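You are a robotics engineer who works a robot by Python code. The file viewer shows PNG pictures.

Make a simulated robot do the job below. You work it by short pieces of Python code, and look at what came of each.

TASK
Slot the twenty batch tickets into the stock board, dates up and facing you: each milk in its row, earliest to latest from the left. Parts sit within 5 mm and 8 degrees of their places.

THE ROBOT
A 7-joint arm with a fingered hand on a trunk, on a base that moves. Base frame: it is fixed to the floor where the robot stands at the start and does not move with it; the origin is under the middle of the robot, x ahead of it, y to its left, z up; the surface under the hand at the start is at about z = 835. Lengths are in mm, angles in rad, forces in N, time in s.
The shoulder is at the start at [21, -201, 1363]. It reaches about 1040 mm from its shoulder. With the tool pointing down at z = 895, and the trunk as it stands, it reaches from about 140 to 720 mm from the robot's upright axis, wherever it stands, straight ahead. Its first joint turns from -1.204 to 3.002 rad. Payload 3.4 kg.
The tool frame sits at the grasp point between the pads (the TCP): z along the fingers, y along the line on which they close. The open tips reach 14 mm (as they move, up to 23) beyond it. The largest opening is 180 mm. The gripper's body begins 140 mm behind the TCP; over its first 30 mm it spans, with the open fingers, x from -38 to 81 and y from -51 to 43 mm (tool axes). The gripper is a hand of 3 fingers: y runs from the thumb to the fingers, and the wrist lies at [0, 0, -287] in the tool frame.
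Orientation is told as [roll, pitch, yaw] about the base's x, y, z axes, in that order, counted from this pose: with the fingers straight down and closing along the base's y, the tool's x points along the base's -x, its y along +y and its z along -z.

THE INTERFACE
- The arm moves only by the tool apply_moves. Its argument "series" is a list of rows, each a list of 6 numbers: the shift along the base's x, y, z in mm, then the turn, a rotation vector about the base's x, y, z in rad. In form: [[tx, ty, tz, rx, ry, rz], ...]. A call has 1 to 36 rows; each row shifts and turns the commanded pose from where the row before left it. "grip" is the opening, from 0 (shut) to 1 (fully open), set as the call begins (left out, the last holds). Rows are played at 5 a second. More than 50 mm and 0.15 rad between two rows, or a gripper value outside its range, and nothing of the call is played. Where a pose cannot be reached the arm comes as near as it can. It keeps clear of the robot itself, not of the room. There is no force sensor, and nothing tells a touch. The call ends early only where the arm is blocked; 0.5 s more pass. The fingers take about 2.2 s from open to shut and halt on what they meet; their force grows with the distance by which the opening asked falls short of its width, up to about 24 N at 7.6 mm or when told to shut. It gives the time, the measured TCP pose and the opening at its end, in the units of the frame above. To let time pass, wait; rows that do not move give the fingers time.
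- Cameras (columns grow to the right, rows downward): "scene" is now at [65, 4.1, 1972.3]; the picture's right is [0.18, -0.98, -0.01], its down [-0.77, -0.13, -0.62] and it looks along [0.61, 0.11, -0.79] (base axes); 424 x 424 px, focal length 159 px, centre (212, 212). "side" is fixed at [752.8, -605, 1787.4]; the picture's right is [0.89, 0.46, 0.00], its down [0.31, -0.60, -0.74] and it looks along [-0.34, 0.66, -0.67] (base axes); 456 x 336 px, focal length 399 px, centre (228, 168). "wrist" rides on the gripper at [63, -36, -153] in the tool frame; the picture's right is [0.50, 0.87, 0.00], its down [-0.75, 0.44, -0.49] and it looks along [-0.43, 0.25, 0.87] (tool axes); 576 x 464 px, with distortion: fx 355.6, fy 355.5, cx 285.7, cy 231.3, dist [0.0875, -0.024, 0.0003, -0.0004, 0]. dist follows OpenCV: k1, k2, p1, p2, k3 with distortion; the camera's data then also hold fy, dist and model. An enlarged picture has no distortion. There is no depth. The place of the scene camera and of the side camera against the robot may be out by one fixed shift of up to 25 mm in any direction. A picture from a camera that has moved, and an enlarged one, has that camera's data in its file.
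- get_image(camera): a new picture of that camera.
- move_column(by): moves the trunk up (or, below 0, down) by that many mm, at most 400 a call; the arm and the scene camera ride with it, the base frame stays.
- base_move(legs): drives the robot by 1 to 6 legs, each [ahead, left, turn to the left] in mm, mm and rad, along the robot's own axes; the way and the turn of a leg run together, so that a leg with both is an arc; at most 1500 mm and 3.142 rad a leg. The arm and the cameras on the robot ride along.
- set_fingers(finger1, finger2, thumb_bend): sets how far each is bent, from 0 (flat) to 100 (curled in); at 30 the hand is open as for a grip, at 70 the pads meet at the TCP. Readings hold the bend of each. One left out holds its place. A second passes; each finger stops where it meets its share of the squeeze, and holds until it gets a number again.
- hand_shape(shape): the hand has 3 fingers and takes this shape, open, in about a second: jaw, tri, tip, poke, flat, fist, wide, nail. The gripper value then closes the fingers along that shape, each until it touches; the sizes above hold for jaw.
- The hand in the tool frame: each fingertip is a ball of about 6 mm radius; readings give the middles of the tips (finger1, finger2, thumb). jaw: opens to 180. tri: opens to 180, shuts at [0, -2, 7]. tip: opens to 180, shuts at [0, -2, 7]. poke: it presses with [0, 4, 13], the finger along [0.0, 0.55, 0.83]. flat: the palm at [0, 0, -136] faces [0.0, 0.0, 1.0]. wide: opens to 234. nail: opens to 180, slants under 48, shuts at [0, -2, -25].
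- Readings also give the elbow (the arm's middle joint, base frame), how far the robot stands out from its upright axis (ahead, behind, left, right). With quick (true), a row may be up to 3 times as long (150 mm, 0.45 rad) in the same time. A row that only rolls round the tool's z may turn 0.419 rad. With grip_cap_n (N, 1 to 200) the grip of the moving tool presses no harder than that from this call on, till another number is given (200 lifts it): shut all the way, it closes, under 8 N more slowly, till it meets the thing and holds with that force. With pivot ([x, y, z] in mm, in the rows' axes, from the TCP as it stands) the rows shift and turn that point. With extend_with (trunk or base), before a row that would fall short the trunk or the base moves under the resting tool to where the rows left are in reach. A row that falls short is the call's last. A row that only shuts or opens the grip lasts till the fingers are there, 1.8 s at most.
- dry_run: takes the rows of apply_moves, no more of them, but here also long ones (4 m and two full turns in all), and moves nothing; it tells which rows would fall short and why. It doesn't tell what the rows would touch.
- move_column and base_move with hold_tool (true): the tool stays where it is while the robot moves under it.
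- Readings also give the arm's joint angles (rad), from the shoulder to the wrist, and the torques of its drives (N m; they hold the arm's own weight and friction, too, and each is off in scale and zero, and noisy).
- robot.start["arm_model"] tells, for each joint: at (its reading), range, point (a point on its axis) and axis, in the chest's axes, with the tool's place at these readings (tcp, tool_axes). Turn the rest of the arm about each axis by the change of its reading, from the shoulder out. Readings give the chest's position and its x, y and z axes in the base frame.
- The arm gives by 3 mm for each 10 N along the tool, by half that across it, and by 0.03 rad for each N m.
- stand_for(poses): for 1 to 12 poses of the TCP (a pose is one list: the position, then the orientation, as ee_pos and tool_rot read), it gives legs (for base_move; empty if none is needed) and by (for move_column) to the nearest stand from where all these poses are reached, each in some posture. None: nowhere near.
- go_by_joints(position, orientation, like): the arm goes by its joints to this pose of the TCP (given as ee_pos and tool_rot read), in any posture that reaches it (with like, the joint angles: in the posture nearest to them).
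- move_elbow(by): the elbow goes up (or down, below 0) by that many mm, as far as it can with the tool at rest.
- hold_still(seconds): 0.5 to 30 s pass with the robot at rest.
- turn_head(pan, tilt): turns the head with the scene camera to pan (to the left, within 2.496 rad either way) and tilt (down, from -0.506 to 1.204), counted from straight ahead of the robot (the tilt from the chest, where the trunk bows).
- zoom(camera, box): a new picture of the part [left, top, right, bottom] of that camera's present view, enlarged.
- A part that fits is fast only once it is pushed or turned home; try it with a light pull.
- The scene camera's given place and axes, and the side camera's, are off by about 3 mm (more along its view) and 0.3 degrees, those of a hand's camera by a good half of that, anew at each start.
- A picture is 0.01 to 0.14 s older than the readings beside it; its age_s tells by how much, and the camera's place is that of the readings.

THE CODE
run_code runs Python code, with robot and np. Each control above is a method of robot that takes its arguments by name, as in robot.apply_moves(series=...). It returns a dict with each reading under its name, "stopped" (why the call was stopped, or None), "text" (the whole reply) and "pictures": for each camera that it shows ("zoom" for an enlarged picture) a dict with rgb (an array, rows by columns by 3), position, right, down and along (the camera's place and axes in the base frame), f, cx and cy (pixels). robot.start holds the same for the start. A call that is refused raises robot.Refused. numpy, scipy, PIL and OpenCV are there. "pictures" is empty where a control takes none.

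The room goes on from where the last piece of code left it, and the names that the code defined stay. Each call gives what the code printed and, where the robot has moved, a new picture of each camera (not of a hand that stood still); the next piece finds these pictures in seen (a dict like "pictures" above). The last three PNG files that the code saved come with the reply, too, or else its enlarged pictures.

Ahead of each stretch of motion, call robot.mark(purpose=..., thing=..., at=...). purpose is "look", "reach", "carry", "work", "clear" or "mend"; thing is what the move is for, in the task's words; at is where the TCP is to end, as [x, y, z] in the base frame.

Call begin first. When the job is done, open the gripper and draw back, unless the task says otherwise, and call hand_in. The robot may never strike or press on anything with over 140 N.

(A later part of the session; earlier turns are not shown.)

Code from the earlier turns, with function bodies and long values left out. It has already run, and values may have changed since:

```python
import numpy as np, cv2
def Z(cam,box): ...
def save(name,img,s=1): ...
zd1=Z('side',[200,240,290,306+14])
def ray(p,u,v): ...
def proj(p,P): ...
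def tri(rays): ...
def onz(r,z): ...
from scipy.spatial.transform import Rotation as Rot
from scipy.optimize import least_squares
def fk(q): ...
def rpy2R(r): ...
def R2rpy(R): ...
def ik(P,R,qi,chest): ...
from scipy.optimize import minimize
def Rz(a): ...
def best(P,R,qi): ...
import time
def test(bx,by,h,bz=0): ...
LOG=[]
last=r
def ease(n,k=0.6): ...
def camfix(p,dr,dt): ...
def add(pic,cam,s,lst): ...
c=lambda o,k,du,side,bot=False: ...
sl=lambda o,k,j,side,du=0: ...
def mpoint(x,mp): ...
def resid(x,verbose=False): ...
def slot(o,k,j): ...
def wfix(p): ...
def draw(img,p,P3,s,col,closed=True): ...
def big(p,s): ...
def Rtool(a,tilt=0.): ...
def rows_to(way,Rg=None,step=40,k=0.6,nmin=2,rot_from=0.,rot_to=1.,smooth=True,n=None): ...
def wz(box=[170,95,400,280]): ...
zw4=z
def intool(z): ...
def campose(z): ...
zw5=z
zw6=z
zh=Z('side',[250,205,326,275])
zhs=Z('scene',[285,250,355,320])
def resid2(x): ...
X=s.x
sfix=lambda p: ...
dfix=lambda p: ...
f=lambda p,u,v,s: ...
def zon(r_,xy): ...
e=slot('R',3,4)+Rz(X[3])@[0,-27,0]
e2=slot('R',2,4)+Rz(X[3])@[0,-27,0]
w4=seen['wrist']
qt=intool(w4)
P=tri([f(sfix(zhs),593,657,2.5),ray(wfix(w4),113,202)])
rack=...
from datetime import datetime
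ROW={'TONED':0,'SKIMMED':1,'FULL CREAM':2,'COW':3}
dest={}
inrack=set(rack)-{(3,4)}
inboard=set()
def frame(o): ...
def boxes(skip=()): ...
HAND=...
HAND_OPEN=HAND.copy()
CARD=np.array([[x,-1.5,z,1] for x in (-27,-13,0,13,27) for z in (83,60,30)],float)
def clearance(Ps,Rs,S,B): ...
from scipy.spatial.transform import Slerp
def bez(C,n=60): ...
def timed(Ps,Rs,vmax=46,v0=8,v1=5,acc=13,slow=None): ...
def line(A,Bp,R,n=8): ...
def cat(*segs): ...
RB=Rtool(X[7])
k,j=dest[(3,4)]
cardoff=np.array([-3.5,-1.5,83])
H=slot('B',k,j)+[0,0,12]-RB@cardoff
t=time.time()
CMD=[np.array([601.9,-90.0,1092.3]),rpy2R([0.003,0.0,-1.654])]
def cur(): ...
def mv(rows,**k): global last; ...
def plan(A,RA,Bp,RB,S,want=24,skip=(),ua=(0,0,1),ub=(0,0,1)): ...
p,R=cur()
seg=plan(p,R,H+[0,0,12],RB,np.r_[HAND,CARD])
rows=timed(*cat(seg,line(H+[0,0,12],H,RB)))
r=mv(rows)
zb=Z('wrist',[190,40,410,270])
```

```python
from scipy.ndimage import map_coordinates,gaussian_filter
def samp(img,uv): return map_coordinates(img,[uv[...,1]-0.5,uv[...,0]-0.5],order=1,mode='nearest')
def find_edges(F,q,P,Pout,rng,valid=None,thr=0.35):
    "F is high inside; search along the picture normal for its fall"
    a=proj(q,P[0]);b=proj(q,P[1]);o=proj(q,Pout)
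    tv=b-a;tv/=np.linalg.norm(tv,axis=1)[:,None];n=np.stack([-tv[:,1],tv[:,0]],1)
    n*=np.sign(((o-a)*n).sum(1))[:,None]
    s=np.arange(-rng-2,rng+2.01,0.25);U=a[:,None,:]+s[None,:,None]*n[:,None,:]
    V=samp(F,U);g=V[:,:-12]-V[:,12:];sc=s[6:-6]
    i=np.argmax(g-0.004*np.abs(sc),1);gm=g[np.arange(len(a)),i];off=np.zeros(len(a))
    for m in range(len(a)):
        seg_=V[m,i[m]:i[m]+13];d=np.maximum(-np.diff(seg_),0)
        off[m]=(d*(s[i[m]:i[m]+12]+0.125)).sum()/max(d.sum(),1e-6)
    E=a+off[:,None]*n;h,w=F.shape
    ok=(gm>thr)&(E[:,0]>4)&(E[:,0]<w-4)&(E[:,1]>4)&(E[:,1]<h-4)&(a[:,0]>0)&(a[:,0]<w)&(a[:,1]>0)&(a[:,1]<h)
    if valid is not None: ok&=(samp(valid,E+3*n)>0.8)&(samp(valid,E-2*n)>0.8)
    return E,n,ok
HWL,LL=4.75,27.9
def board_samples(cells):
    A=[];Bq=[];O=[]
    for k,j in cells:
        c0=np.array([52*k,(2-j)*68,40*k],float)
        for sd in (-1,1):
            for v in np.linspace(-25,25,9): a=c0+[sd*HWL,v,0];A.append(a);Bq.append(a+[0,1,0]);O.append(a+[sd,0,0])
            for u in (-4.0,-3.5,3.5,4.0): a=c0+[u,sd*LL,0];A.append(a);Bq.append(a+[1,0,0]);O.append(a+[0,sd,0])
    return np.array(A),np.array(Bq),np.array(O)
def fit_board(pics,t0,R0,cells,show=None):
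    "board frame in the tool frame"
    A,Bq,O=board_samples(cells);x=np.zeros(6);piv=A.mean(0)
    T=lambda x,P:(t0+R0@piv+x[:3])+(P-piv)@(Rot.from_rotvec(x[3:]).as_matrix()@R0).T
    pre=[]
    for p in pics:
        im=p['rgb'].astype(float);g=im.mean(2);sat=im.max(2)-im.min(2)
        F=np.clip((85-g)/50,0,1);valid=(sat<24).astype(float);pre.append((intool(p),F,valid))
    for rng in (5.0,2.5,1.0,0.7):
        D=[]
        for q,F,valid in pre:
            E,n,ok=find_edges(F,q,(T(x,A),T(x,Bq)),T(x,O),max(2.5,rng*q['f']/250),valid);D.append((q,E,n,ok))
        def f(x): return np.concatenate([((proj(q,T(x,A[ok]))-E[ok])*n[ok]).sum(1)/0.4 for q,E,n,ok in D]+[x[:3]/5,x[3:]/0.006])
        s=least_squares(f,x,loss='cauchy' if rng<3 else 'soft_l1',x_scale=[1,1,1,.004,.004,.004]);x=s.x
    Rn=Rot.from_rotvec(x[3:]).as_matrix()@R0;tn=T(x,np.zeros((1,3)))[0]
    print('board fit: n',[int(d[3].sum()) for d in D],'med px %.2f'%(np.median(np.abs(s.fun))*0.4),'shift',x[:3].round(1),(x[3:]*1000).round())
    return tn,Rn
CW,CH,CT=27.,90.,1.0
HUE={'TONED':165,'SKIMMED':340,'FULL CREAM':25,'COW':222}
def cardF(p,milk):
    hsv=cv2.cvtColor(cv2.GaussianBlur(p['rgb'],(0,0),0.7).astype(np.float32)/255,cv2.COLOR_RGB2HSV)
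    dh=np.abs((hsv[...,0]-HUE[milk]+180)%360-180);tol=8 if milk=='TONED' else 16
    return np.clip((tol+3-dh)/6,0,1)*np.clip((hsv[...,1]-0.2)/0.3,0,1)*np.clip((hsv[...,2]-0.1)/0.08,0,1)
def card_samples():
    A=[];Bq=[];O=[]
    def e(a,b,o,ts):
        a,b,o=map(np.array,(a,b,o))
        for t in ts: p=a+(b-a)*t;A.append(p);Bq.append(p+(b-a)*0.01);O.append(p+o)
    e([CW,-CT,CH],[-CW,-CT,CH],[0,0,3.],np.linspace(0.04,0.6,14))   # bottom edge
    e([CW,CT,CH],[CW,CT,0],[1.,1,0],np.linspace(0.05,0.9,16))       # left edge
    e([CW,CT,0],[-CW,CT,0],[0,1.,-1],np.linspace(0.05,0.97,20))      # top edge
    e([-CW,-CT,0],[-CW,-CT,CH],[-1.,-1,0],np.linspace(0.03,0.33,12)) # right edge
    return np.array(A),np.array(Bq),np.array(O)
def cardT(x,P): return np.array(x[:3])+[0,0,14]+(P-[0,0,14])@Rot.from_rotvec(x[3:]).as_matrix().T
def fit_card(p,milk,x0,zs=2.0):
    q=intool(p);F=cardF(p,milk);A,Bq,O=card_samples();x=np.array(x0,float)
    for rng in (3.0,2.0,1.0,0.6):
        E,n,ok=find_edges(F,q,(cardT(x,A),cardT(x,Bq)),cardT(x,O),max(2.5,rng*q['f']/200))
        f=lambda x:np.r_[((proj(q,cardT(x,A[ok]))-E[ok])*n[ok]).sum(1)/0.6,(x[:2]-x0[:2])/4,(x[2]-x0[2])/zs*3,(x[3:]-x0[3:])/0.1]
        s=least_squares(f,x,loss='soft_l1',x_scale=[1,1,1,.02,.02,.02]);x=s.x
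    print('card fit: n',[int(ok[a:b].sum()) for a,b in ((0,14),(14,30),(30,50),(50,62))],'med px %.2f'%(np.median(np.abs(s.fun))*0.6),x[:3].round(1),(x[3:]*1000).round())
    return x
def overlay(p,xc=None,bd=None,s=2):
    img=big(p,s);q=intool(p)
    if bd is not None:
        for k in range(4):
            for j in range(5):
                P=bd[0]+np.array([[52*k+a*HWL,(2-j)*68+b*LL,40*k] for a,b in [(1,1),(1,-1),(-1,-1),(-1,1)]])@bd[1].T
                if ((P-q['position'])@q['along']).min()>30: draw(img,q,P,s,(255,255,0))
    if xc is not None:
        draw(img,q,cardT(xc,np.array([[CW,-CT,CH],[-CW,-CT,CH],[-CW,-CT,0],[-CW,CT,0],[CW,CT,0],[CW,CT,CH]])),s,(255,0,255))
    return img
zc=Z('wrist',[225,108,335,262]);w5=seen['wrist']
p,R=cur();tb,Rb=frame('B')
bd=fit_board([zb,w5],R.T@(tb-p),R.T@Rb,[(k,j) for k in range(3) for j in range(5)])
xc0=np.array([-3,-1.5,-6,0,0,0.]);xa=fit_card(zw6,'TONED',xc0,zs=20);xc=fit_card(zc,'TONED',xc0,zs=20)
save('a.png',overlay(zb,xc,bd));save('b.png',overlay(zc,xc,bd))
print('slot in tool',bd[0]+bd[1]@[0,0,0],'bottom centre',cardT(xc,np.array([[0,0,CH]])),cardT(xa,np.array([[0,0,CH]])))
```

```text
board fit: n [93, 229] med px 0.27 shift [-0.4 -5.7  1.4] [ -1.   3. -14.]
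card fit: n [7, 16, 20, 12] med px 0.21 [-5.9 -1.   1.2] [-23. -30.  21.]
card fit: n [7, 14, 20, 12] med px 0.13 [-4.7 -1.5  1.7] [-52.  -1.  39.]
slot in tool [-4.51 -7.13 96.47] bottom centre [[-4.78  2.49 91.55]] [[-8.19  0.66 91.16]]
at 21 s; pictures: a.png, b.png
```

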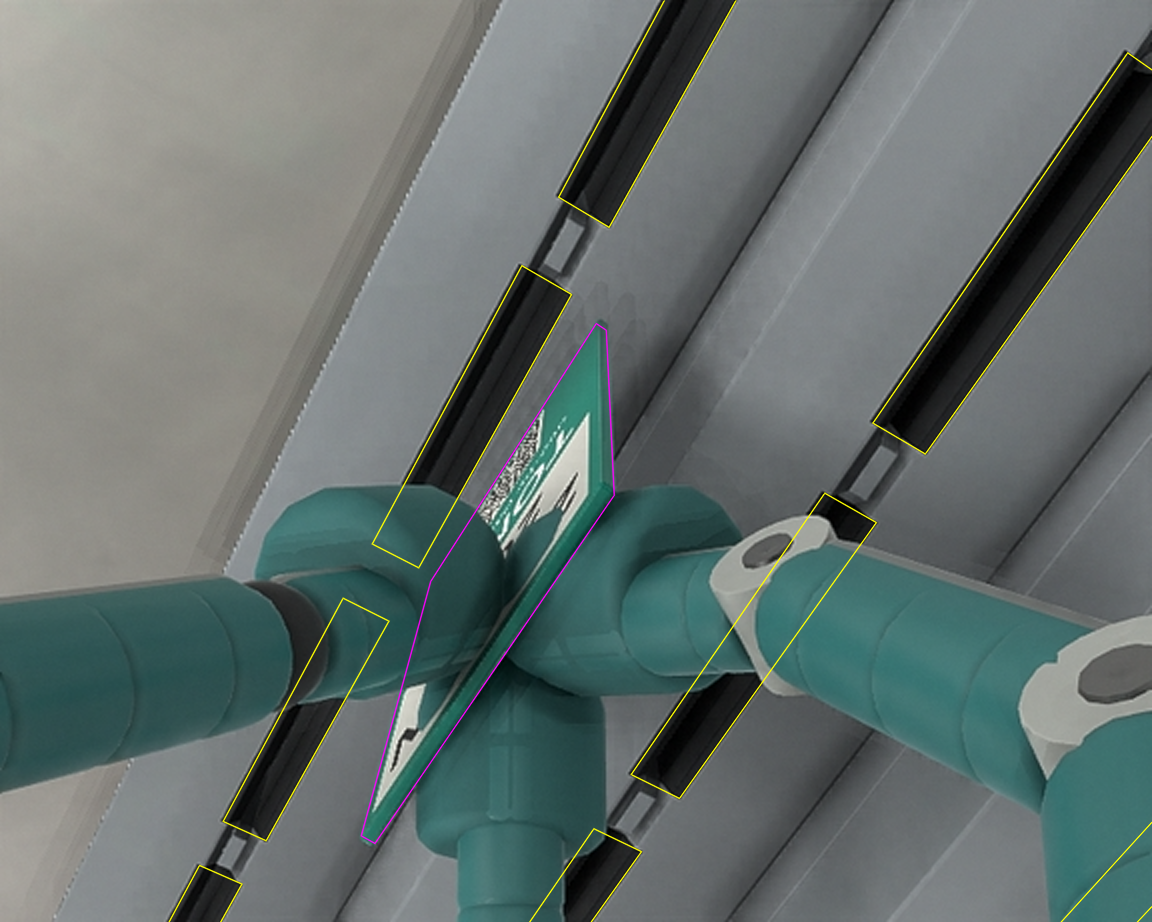

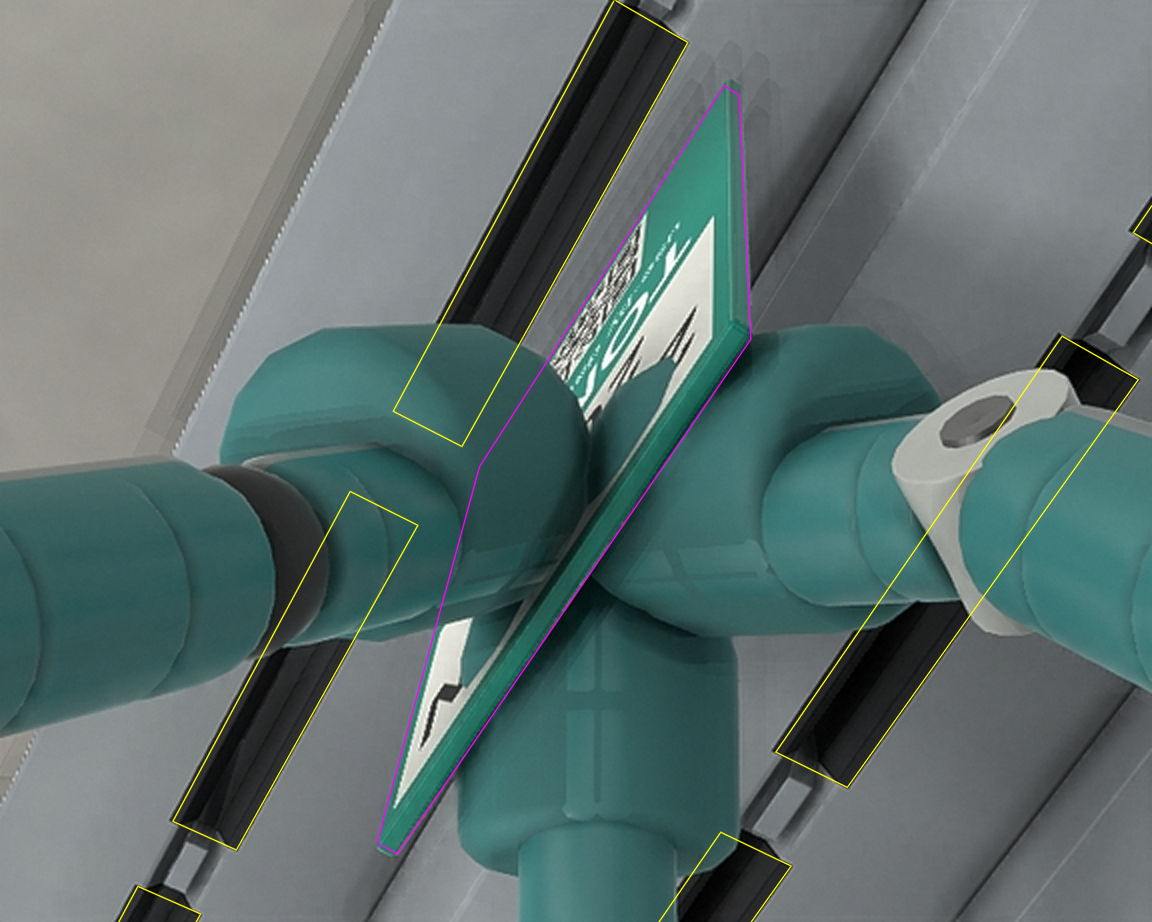

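```python
def fit_card2(p,milk,x0,zfix):
    global CW,CT
    q=intool(p);F=cardF(p,milk);x=np.r_[x0,27,1.0];x[2]=zfix
    for rng in (3.0,2.0,1.0,0.6):
        CW,CT=x[6:];A,Bq,O=card_samples()
        E,n,ok=find_edges(F,q,(cardT(x[:6],A),cardT(x[:6],Bq)),cardT(x[:6],O),max(2.5,rng*q['f']/200))
        A0=A/[CW,CT,1]
        f=lambda x:np.r_[((proj(q,cardT(x[:6],A0[ok]*[x[6],x[7],1]))-E[ok])*n[ok]).sum(1)/0.6,(x[2]-zfix)*20,(x[3:6])/0.1,(x[7]-1)/0.3]
        s=least_squares(f,x,loss='soft_l1');x=s.x
    print(x[:3],(x[3:6]*1000).round(),x[6:],'bottom',cardT(x[:6],np.array([[0,0,CH]])),'z60',cardT(x[:6],np.array([[0,0,60]])),np.median(np.abs(s.fun))*0.6);return x
for z_ in (zw4,zw5,zw6,zc): x_=fit_card2(z_,'TONED',xc0,-6)
# rack slot in the same frame
q=intool(zw5)
for zt in (53,54,55):
    a=onz(f(q,630,146,2),zt);b=onz(f(q,704,187,2),zt);print(zt,a,b,(a+b)/2-[LL,0,0])
save('a.png',overlay(zc,x_[:6]))
z=Z('wrist',[255,75,345,148]);save('b.png',z['rgb'],2)
```

```text
[-4.41  0.12 -6.  ] [-32. -65.   9.] [26.57  0.84] bottom [[-9.37  2.51 83.8 ]] z60 [[-7.42  1.57 53.88]] 0.39783324605630144
[-5.06 -1.56 -6.  ] [-43. -64.  21.] [26.99  0.52] bottom [[-9.94  1.63 83.78]] z60 [[-8.01  0.37 53.86]] 0.5955999225692996
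[-3.38 -2.44 -6.  ] [-22. -30.  24.] [26.36  0.66] bottom [[-5.66 -0.79 83.95]] z60 [[-4.76 -1.44 53.97]] 0.2745089118572615
[22.77  1.74 -6.  ] [-299.   15.   82.] [4.32 0.96] bottom [[23.   24.17 80.61]] z60 [[22.91 15.31 51.95]] 0.2445180859036995
53 [25.1  -7.26 53.  ] [25.36  2.46 53.  ] [-2.67 -2.4  53.  ]
54 [24.91 -7.12 54.  ] [25.17  2.64 54.  ] [-2.86 -2.24 54.  ]
55 [24.73 -6.98 55.  ] [24.99  2.83 55.  ] [-3.04 -2.07 55.  ]
at 21 s; pictures: a.png, b.png
```

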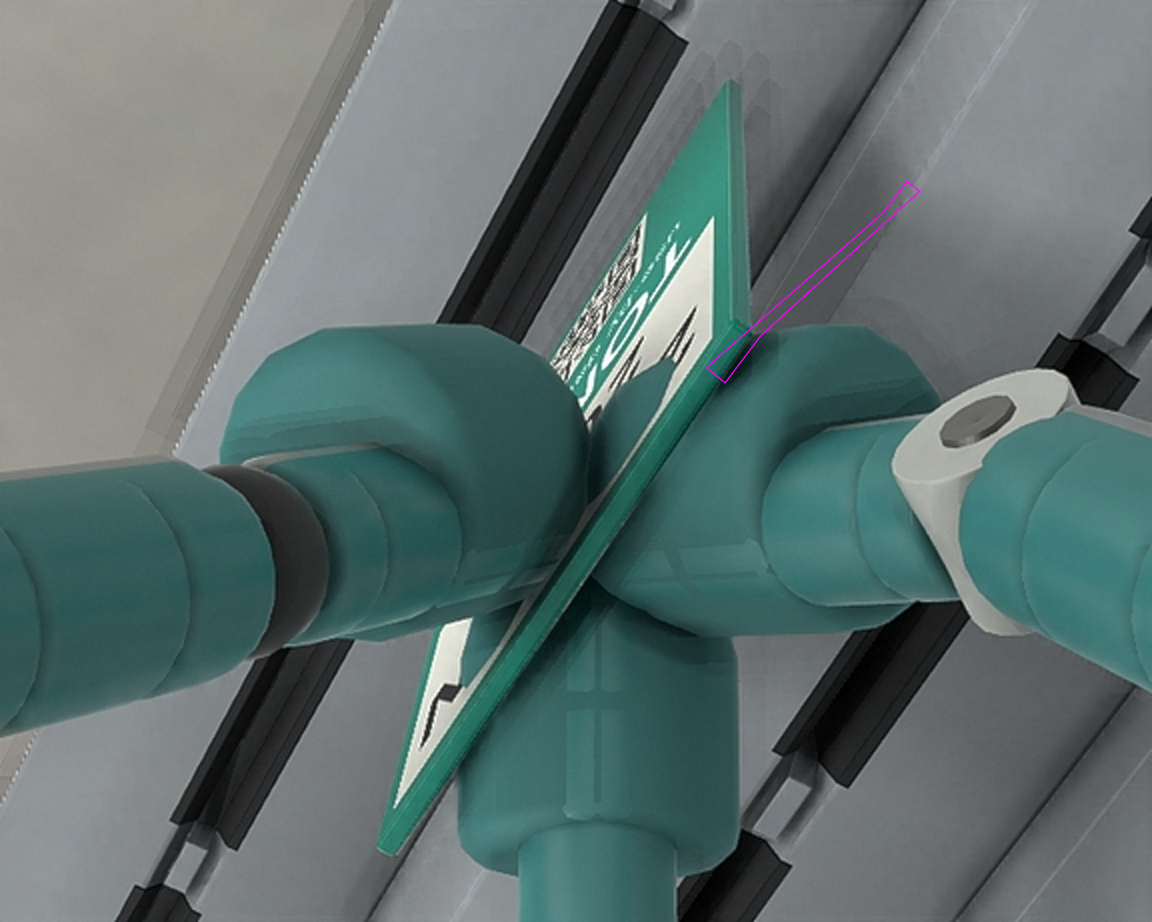

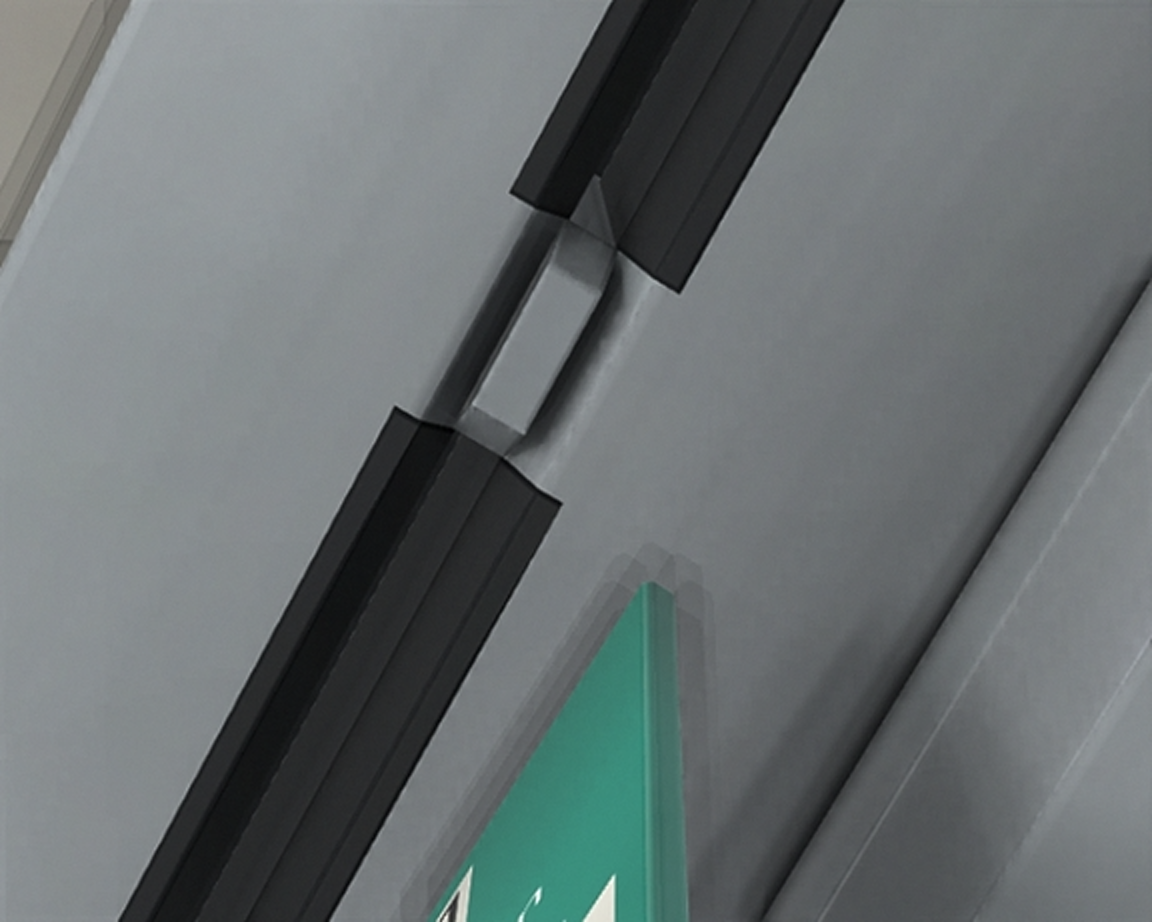

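```python
q=intool(zc)
for nm,uv,zt in [('BLf',(729,79),84),('BLb',(741,86),84),('TLf',(735,320),-6),('TLb',(751,334),-6),('TRf',(378,848),-6),('TRb',(393,856),-6)]:
    print(nm,onz(f(q,*uv,2),zt))
CW,CT=26.6,0.9
def card_samples():
    A=[];Bq=[];O=[]
    def e(a,b,o,ts):
        a,b,o=map(np.array,(a,b,o))
        for t in ts: p=a+(b-a)*t;A.append(p);Bq.append(p+(b-a)*0.01);O.append(p+o)
    e([CW,-CT,CH],[-CW,-CT,CH],[0,0,3.],np.linspace(0.03,0.27,14))
    e([CW,CT,CH],[CW,CT,0],[1.,1,0],np.linspace(0.05,0.9,16))
    e([CW,CT,0],[-CW,CT,0],[0,1.,-1],np.linspace(0.05,0.97,20))
    e([-CW,-CT,0],[-CW,-CT,CH],[-1.,-1,0],np.linspace(0.02,0.2,12))
    return np.array(A),np.array(Bq),np.array(O)
def fit_card(p,milk,x0,zs=1.0,quiet=False):
    q=intool(p);F=cardF(p,milk);A,Bq,O=card_samples();x0=np.array(x0,float);x=x0.copy()
    # mask near the expected outline -> its two far corners
    hull=proj(q,cardT(x,np.array([[a*(CW+6),b*7,c_] for a in (1,-1) for b in (1,-1) for c_ in (-3,CH+3)])))
    roi=np.zeros(F.shape,np.uint8);cv2.fillConvexPoly(roi,cv2.convexHull(hull.astype(np.int32)),1)
    M=((F>0.5)&(roi>0)).astype(np.uint8);nl,lab,stt,_=cv2.connectedComponentsWithStats(M)
    cen=proj(q,cardT(x,np.array([[CW-2,0,50.]])))[0];ys,xs=np.nonzero(np.isin(lab,[i for i in range(1,nl) if stt[i,4]>250]))
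    U=np.stack([xs,ys],1)+0.5
    d1=proj(q,cardT(x,np.array([[CW,0,CH],[CW-8,0,CH-20]])));d1=d1[0]-d1[1]
    d2=proj(q,cardT(x,np.array([[-CW,0,0],[-CW+8,0,8]])));d2=d2[0]-d2[1]
    bl=U[np.argsort(-(U@d1))[:6]].mean(0);tr=U[np.argsort(-(U@d2))[:6]].mean(0)
    K=np.array([[CW,0,CH],[-CW,0,0]])
    g=lambda x:np.r_[(proj(q,cardT(x,K))-[bl,tr]).ravel(),(x[:2]-x0[:2])/[4,1.5],(x[2]-x0[2])/zs*3,(x[3:]-x0[3:])/[0.2,0.03,0.04]]
    x=least_squares(g,x,x_scale=[1,1,1,.02,.02,.02]).x
    for rng in (2.0,1.0,0.6):
        E,n,ok=find_edges(F,q,(cardT(x,A),cardT(x,Bq)),cardT(x,O),max(2.5,rng*q['f']/200))
        f_=lambda x:np.r_[((proj(q,cardT(x,A[ok]))-E[ok])*n[ok]).sum(1)/0.8,(proj(q,cardT(x,K))-[bl,tr]).ravel()/1.5,(x[:2]-x0[:2])/4,(x[2]-x0[2])/zs*3,(x[3:]-x0[3:])/[0.2,0.1,0.1]]
        s=least_squares(f_,x,loss='soft_l1',x_scale=[1,1,1,.02,.02,.02]);x=s.x
    if not quiet: print('card fit: n',[int(ok[a:b].sum()) for a,b in ((0,14),(14,30),(30,50),(50,62))],'med px %.2f'%(np.median(np.abs(s.fun))*0.8),x[:3].round(1),(x[3:]*1000).round(),'corner px',(proj(q,cardT(x,K))-[bl,tr]).ravel().round(1),'bottom',cardT(x,np.array([[0,0,CH]]))[0].round(1))
    return x
xa=fit_card(zw6,'TONED',xc0);xc=fit_card(zc,'TONED',xc0);xb=fit_card(zb,'TONED',xc0)
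save('a.png',overlay(zc,xc,bd))
```

```text
BLf [24.35  1.42 84.  ]
BLb [24.37  2.93 84.  ]
TLf [24.96 -3.67 -6.  ]
TLb [24.65 -2.14 -6.  ]
TRf [-27.25  -5.55  -6.  ]
TRb [-27.33  -4.14  -6.  ]
card fit: n [14, 16, 20, 12] med px 0.25 [-4.2 -2.  -3.5] [-25. -32.  18.] corner px [0.7 2.9 0.4 2.8] bottom [-6.7 -0.1 86.5]
card fit: n [14, 14, 20, 12] med px 0.19 [-2.6 -2.6 -4.1] [-55.  -9.  35.] corner px [ 2.8  0.1 -1.4  3.7] bottom [-3.3  1.6 85.8]
card fit: n [14, 16, 20, 12] med px 0.20 [-2.3 -2.9 -5.5] [-56. -13.  33.] corner px [ 1.1  0.5 -1.9  4.6] bottom [-3.4  1.4 84.3]
at 21 s; pictures: a.png
```

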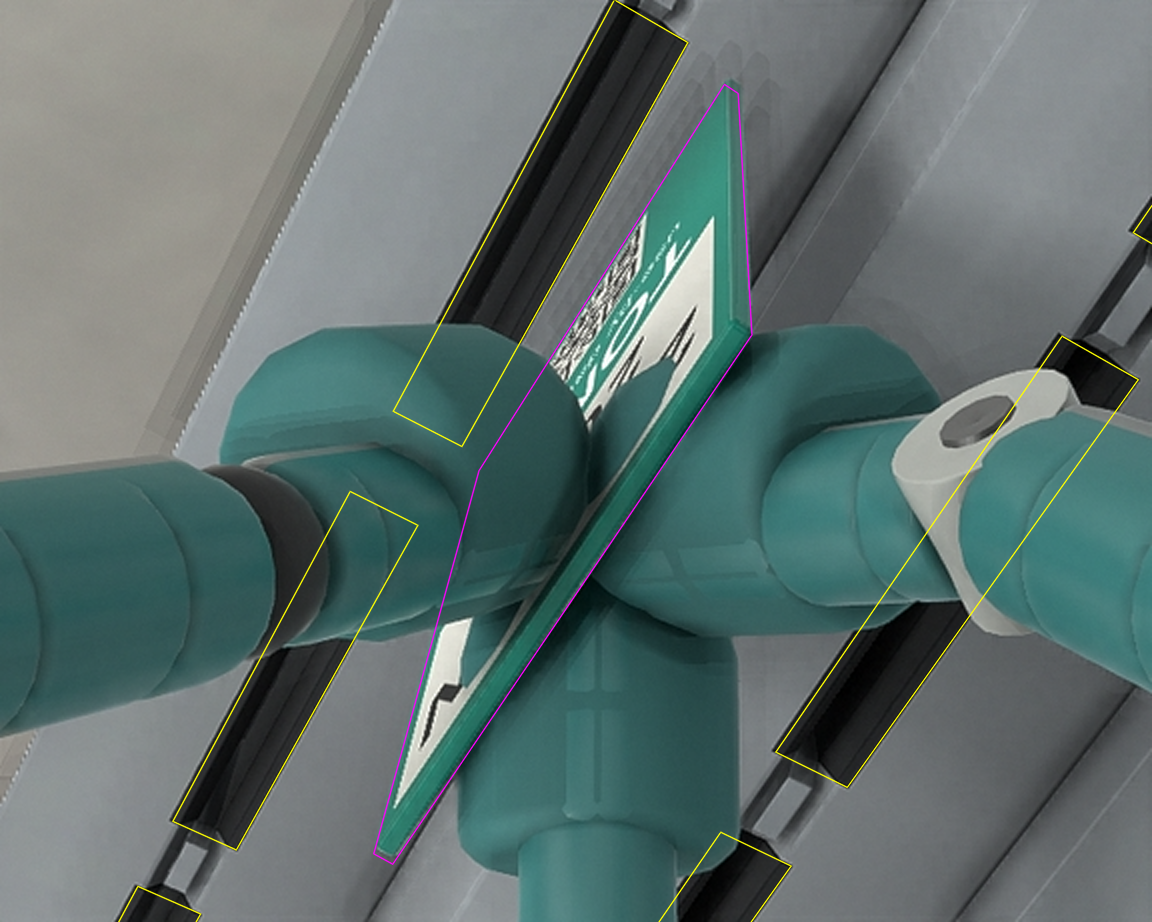

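```python
FLIP=rpy2R([0,0,-np.pi/2])   # ticket axes in the board's axes when it stands right
def aligned(xc,bd,k,j,h,lean=0.,du=0.,dv=0.):
    "commanded tool pose that puts the ticket's lower edge h over the slot's mouth"
    p,R=cur();Rc=Rot.from_rotvec(xc[3:]).as_matrix();bc=cardT(xc,np.array([[0,0,CH]]))[0]
    Rw=R@bd[1];S=p+R@(bd[0]+bd[1]@[52*k+du,(2-j)*68+dv,40*k+h])
    Rn=Rw@Rot.from_rotvec([0,-lean,0]).as_matrix()@FLIP@Rc.T
    return S-Rn@bc,Rn
def through(poses):
    "rows through a list of poses"
    p,R=cur();rows=[]
    for P,Rn in poses:
        rows.append(list(P-p)+list(Rot.from_matrix(Rn@R.T).as_rotvec()));p,R=P,Rn
    return rows
def blend(a,b,t): return a[0]+(b[0]-a[0])*t,Slerp([0,1],Rot.from_matrix([a[1],b[1]]))(t).as_matrix()
BOARDFIX=[]
p,R=cur();BOARDFIX.append((0,2,p+R@(bd[0]+bd[1]@[0,0,0])-slot('B',0,2),Rot.from_matrix(R@bd[1]@frame('B')[1].T).as_rotvec()));print(BOARDFIX)
xc_=xc.copy();xc_[0]+=0.4
a=aligned(xc_,bd,0,2,6);b=aligned(xc_,bd,0,2,2.5)
rows=through([blend(cur(),a,0.35),blend(cur(),a,0.8),blend(a,b,0.4),b]);print(np.array(rows))
r=mv(rows);print(r['fingertips'])
def look(milk,k,j,x0,bd0=None,sv=True):
    global zb,zc
    zb=Z('wrist',[190,40,410,270]);zc=Z('wrist',[225,108,335,262]);w=last['pictures']['wrist']
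    p,R=cur();tb,Rb=frame('B')
    if BOARDFIX:
        wts=np.array([np.exp(-((a_-k)**2+(b_-j)**2)/3.)+1e-6 for a_,b_,_,_ in BOARDFIX]);wts/=wts.sum()
        dS=sum(w_*e[2] for w_,e in zip(wts,BOARDFIX));dR=Rot.from_rotvec(sum(w_*e[3] for w_,e in zip(wts,BOARDFIX))).as_matrix()
        Rb2=dR@Rb;tb=slot('B',k,j)+dS-Rb2@[52*k,(2-j)*68,40*k];Rb=Rb2
    cells=[(a_,b_) for a_ in range(max(0,k-1),min(4,k+3)) for b_ in range(5) if (a_,b_) not in inboard]
    bd=fit_board([zb,w],R.T@(tb-p),R.T@Rb,cells)
    xc=fit_card(zc,milk,x0) if x0 is not None else None
    S=bd[0]+bd[1]@[52*k,(2-j)*68,40*k]
    if xc is not None:
        e=bd[1].T@(cardT(xc,np.array([[0,0,CH]]))[0]-S);er=Rot.from_matrix(bd[1].T@Rot.from_rotvec(xc[3:]).as_matrix()@FLIP.T).as_rotvec()
        print('lower edge from slot (depth,left,up)',e.round(1),'turn deg',np.degrees(er).round(1))
    BOARDFIX.append((k,j,p+R@S-slot('B',k,j),Rot.from_matrix(R@bd[1]@frame('B')[1].T).as_rotvec()))
    if sv: save('a.png',overlay(zc,xc,bd))
    return xc,bd
xc,bd=look('TONED',0,2,np.r_[xc[:2],-5,xc[3:]]);print(BOARDFIX[-1])
```

```text
[(0, 2, array([-5.7 , -0.47, -1.47]), array([ 0.  , -0.  ,  0.01]))]
[[-1.53 -0.74 -1.64  0.01  0.02  0.02]
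 [-1.97 -0.95 -2.11  0.01  0.02  0.02]
 [-0.87 -0.42 -2.34  0.    0.01  0.01]
 [ 0.    0.01 -2.1   0.    0.    0.  ]]
t 22.3 pos [491.1, 477.5, 961.1] err [-2.2 -0.3  2.5] [-0. -1.  1.] gap 1.1 stop None
[[2.9, 3.3, 5.9], [-4.4, 3.9, 6.6], [0.2, -6.0, 7.2]]
Traceback (most recent call last):
  File "code33", line 40, in <module>
    xc,bd=look('TONED',0,2,np.r_[xc[:2],-5,xc[3:]]);print(BOARDFIX[-1])
          ~~~~^^^^^^^^^^^^^^^^^^^^^^^^^^^^^^^^^^^^^
  File "code33", line 24, in look
    zb=Z('wrist',[190,40,410,270]);zc=Z('wrist',[225,108,335,262]);w=last['pictures']['wrist']
                                                                     ~~~~~~~~~~~~~~~~^^^^^^^^^
KeyError: 'wrist'
at 22 s; pictures: scene, wrist, side, 069_zoom.png, 070_zoom.png
```

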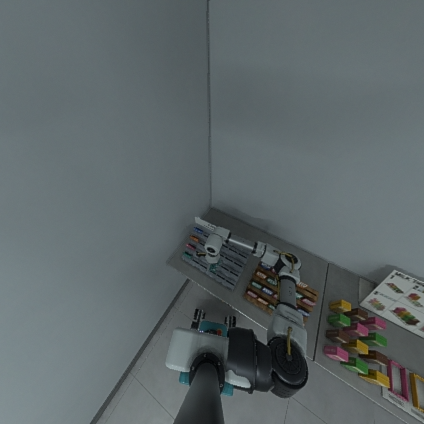

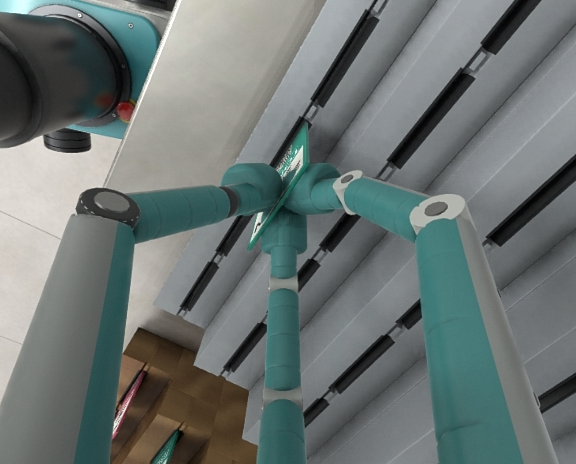

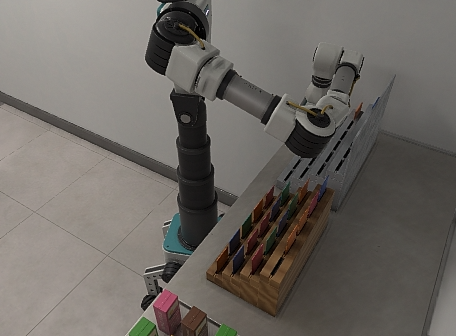

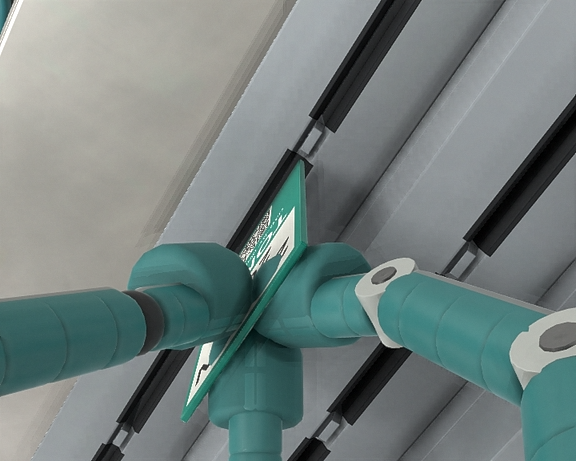

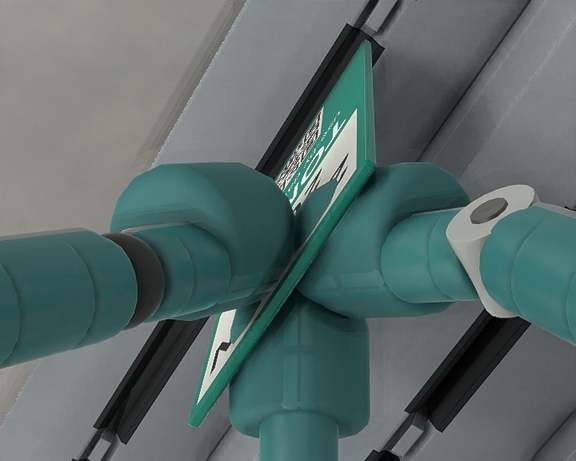

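```python
def board_guess(k,j):
    tb,Rb=frame('B')
    wts=np.array([np.exp(-((a_-k)**2+(b_-j)**2)/3.)+1e-6 for a_,b_,_,_ in BOARDFIX]);wts/=wts.sum()
    dS=sum(w_*e[2] for w_,e in zip(wts,BOARDFIX));dR=Rot.from_rotvec(sum(w_*e[3] for w_,e in zip(wts,BOARDFIX))).as_matrix()
    Rb2=dR@Rb;return slot('B',k,j)+dS-Rb2@[52*k,(2-j)*68,40*k],Rb2
def look(milk,k,j,x0,sv='a.png',rec=True,zs=1.0):
    global zb,zc
    zb=Z('wrist',[190,40,410,270]);zc=Z('wrist',[225,108,335,262]);w=robot.get_image(camera='wrist')['pictures']['wrist']
    p,R=cur();tb,Rb=board_guess(k,j)
    cells=[(a_,b_) for a_ in range(max(0,k-1),min(4,k+3)) for b_ in range(5) if (a_,b_) not in inboard]
    bd=fit_board([zb,w],R.T@(tb-p),R.T@Rb,cells)
    xc=fit_card(zc,milk,x0,zs) if x0 is not None else None
    S=bd[0]+bd[1]@[52*k,(2-j)*68,40*k]
    if xc is not None:
        e=bd[1].T@(cardT(xc,np.array([[0,0,CH]]))[0]-S);er=Rot.from_matrix(bd[1].T@Rot.from_rotvec(xc[3:]).as_matrix()@FLIP.T).as_rotvec()
        print('lower edge from slot (depth,left,up)',e.round(1),'turn deg',np.degrees(er).round(1))
    if rec: BOARDFIX.append((k,j,p+R@S-slot('B',k,j),Rot.from_matrix(R@bd[1]@frame('B')[1].T).as_rotvec()))
    if sv: save(sv,overlay(zc,xc,bd))
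    return xc,bd
xc,bd=look('TONED',0,2,np.r_[xc[:2],-5,xc[3:]]);print(BOARDFIX[-1])
```

```text
board fit: n [87, 226] med px 0.27 shift [-1.1 -0.5  1.6] [1. 3. 4.]
card fit: n [14, 16, 20, 12] med px 0.19 [-2.7 -2.5 -3.7] [-54.  -8.  36.] corner px [ 1.7  1.8 -0.1  3.4] bottom [-3.3  1.6 86.2]
lower edge from slot (depth,left,up) [0.6 0.4 3.6] turn deg [-0.1 -0.   0.2]
(0, 2, array([-6.35, -1.2 , -2.94]), array([0.01, 0.  , 0.01]))
at 22 s; pictures: a.png
```

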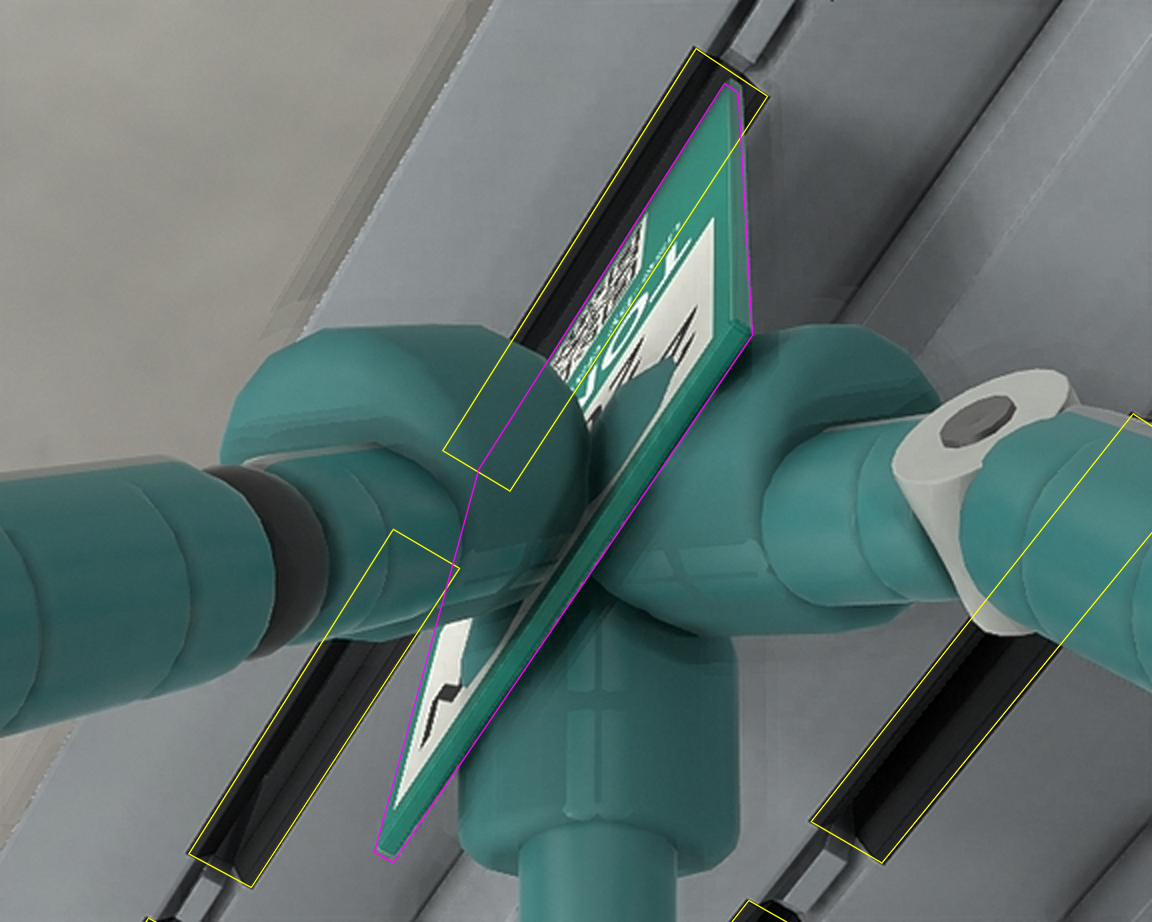

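```python
robot.mark(purpose='carry',thing='TONED ticket 21 JAN 2027',at=list(aligned(xc,bd,0,2,-31)[0]))
rows=through([aligned(xc,bd,0,2,h) for h in (0,-4,-10,-17,-24,-29,-31.5)])
r=mv(rows);print(r['fingertips'],r['joint torques'])
xd,bd2=look('TONED',0,2,None)
save('a.png',overlay(zc,xc,bd2))
zhs=Z('scene',[178,228,248,298]);save('b.png',zhs['rgb'],2.5)
print('edge depth',bd2[1].T@(cardT(xc,np.array([[0,0,CH]]))[0]-bd2[0]))
```

```text
t 24.3 pos [491.6, 478.0, 923.9] err [-1.1  0.5  0.4] [-2. -1.  3.] gap 1.2 stop None
[[2.9, 3.3, 5.9], [-4.4, 2.6, 6.4], [0.2, -6.0, 7.2]] [21.61, -3.36, 7.01, 4.77, 0.71, 0.23, -0.17]
board fit: n [60, 215] med px 0.26 shift [ 0.4 -0.9  1.2] [3. 3. 5.]
edge depth [  0.84  -1.12 -31.24]
at 24 s; pictures: scene, wrist, side, a.png, b.png
```

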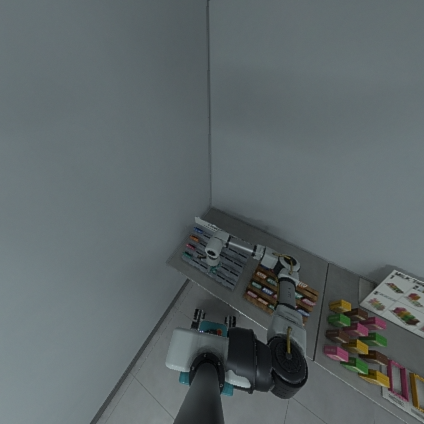

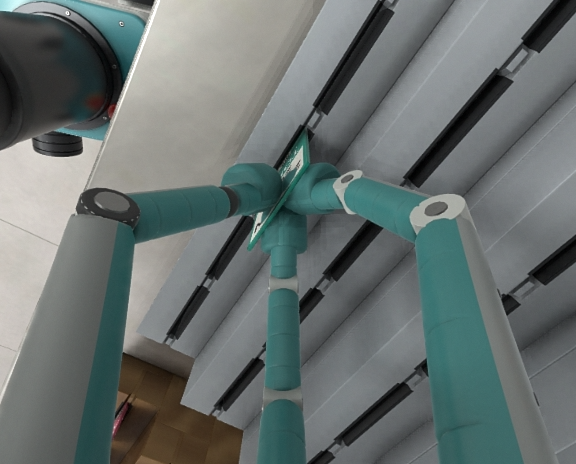

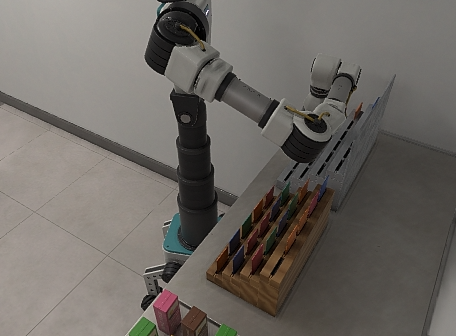

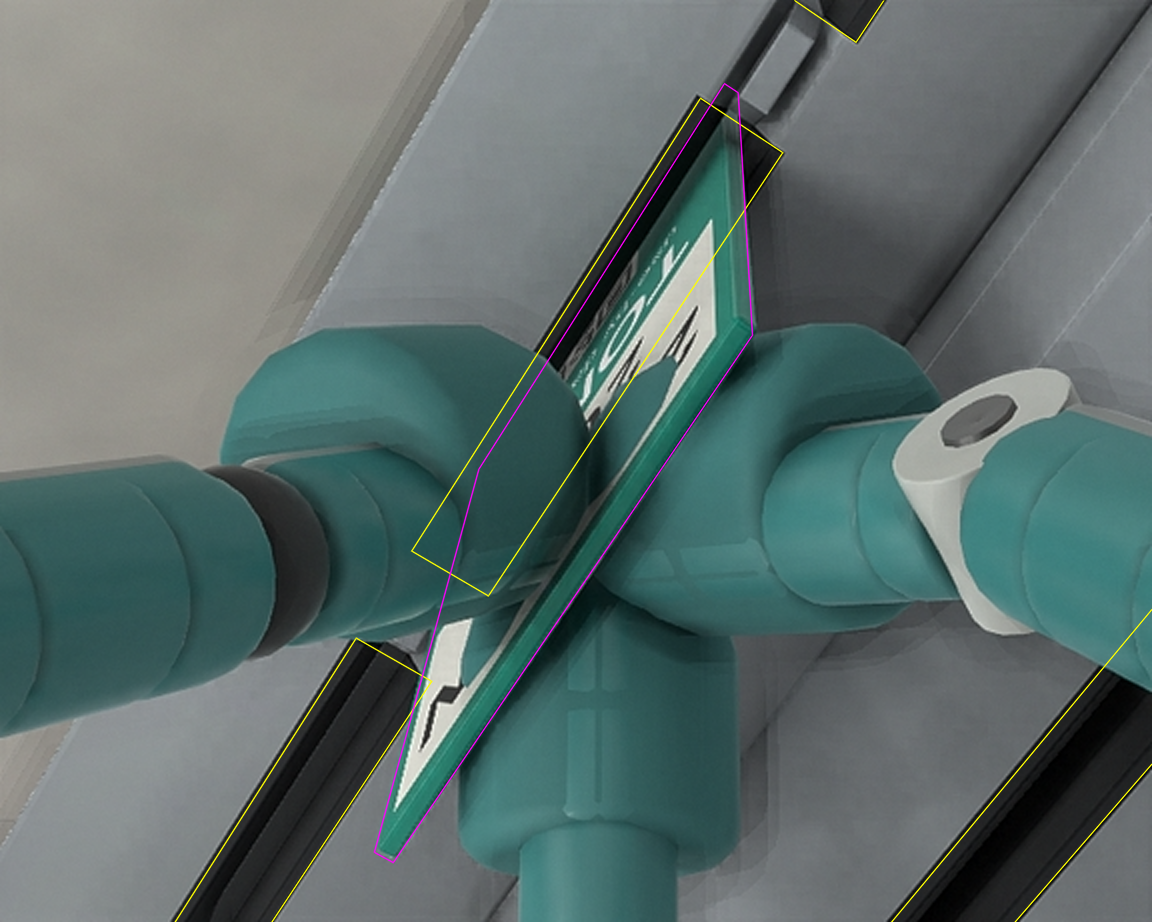

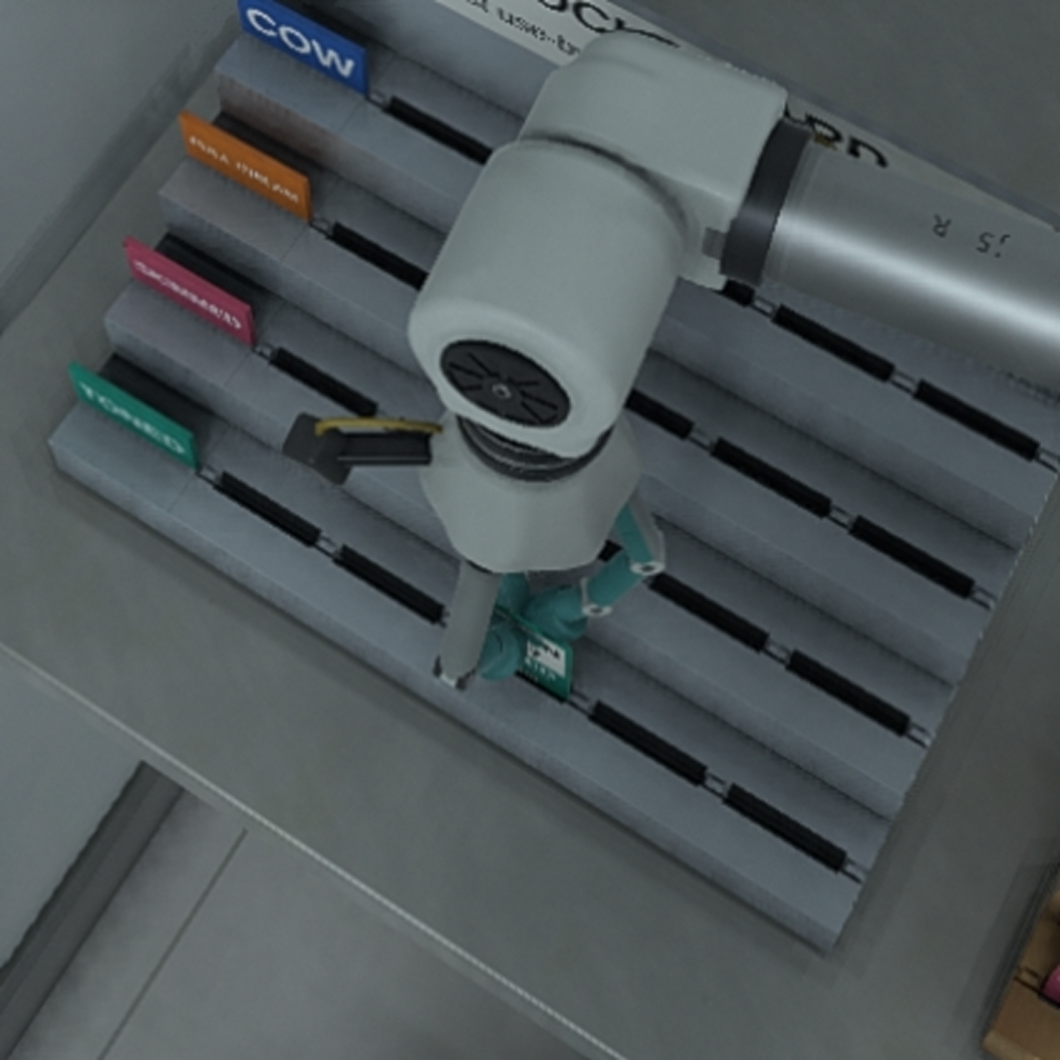

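```python
RACKFIX=[(3,4,np.array([0.3,-2.2,-1.9]),np.array([0,0,0.004]))]
def rack_guess(k,j):
    tb,Rb=frame('R')
    wts=np.array([np.exp(-((a_-k)**2+(b_-j)**2)/3.)+1e-6 for a_,b_,_,_ in RACKFIX]);wts/=wts.sum()
    dS=sum(w_*e[2] for w_,e in zip(wts,RACKFIX));dR=Rot.from_rotvec(sum(w_*e[3] for w_,e in zip(wts,RACKFIX))).as_matrix()
    Rb2=dR@Rb;return slot('R',k,j)+dS-Rb2@[52*k,(2-j)*68,40*k],Rb2
# bring the obstacle model of the board to where the hand found it
X[4:7]+=[-5.5,-0.8,-1.5];X[7]+=0.006
BOARDFIX=[(a_,b_,d_-np.array([-5.5,-0.8,-1.5]),r_-np.array([0,0,0.006])) for a_,b_,d_,r_ in BOARDFIX]
def name(s_): return '%s ticket %s'%rack[s_]
def fit_rack(k,j,sv=None):
    pics=[Z('wrist',[190,40,410,270]),robot.get_image(camera='wrist')['pictures']['wrist']]
    p,R=cur();tb,Rb=rack_guess(k,j);t0=R.T@(tb-p);R0=R.T@Rb
    cells=[(a_,b_) for a_ in range(max(0,k-2),min(4,k+3)) for b_ in range(5)]
    A,Bq,O=board_samples(cells);x=np.zeros(6);piv=np.array([52*k,(2-j)*68,40*k])
    T=lambda x,P:(t0+R0@piv+x[:3])+(P-piv)@(Rot.from_rotvec(x[3:]).as_matrix()@R0).T
    pre=[]
    for pc in pics:
        im=cv2.GaussianBlur(pc['rgb'],(0,0),0.6).astype(float);g=im.mean(2);rb=im[...,0]-im[...,2]
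        hsv=cv2.cvtColor((im/255).astype(np.float32),cv2.COLOR_RGB2HSV)
        F=np.clip(1-rb/np.maximum(12,0.5*cv2.dilate(np.clip(rb,0,60),np.ones((7,7)))*2),0,1)
        wood=(np.abs(hsv[...,0]-29)<12)&(hsv[...,1]<0.66)&(hsv[...,1]>0.15);dark=(g<75)&(np.ptp(im,axis=2)<26)
        pre.append((intool(pc),F,(wood|dark).astype(float)))
    for rng in (4.5,2.5,1.0,0.7):
        D=[]
        for q,F,valid in pre:
            E,n,ok=find_edges(F,q,(T(x,A),T(x,Bq)),T(x,O),max(2.5,rng*q['f']/250),valid);D.append((q,E,n,ok))
        f_=lambda x:np.concatenate([((proj(q,T(x,A[ok]))-E[ok])*n[ok]).sum(1)/0.5 for q,E,n,ok in D]+[x[:3]/3,x[3:]/0.003])
        s=least_squares(f_,x,loss='cauchy',x_scale=[1,1,1,.004,.004,.004]);x=s.x
    Rn=Rot.from_rotvec(x[3:]).as_matrix()@R0;tn=T(x,np.zeros((1,3)))[0];S=tn+Rn@piv
    print('rack fit: n',[int(d[3].sum()) for d in D],'med px %.2f'%(np.median(np.abs(s.fun))*0.5),'shift',x[:3].round(1),(x[3:]*1000).round(),'slot in tool',S.round(1))
    if sum(d[3].sum() for d in D)>40 and np.abs(x[:3]).max()<6:
        RACKFIX.append((k,j,p+R@S-slot('R',k,j),Rot.from_matrix(R@Rn@frame('R')[1].T).as_rotvec()))
    if sv: save(sv,overlay(pics[0],None,(tn,Rn)))
    return S,Rn
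def grasp_pose(s_,lean=0.,hz=47.):
    "tips' middle hz over the mouth, in the ticket's plane"
    k,j=s_;tb,Rb=rack_guess(k,j);Rg=Rb@Rot.from_rotvec([0,-lean,0]).as_matrix()@FLIP
    return tb+Rb@[52*k,(2-j)*68,40*k+hz]-Rg@np.array([0,-2.,7.]),Rg,Rb
def go_pick(s_,lean=0.,hz=47.):
    G,Rg,Rb=grasp_pose(s_,lean,hz);p,R=cur()
    A=p+[0,0,30];Bp=G+Rb@[3,0,32]
    seg=plan(A,R,Bp,Rg,HAND_OPEN,want=24)
    rows=timed(*cat(line(p,A,R),seg,line(Bp,G,Rg)),slow=[(-25,0,13)])
    robot.mark(purpose='reach',thing=name(s_),at=list(G))
    return mv(rows)
def release(s_):
    robot.mark(purpose='clear',thing=name(s_),at=list(cur()[0]))
    mv([[0]*6],grip=0.19);inboard.add(dest[s_])
release((3,4))
z=Z('wrist',[225,108,335,262]);save('b.png',overlay(z,xc,bd2))
r=go_pick((2,3));S,Rn=fit_rack(2,3,'a.png')
```

```text
t 25.7 pos [492.4, 477.2, 924.2] err [-0.3 -0.3  0.7] [-2. -1.  3.] gap 34.2 stop None
plan len 542, shortfall 0.1, min clearance 8.6, top z 1060
t 29.6 pos [554.9, -20.7, 1004.8] err [-1.  -0.4  2.5] [ 2.  2. -0.] gap 34.2 stop None
rack fit: n [74, 131] med px 0.23 shift [ 1.6 -1.5  0.8] [-6.  3. -4.] slot in tool [ 1.6 -3.5 54.8]
at 30 s; pictures: scene, wrist, side, b.png, a.png
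```

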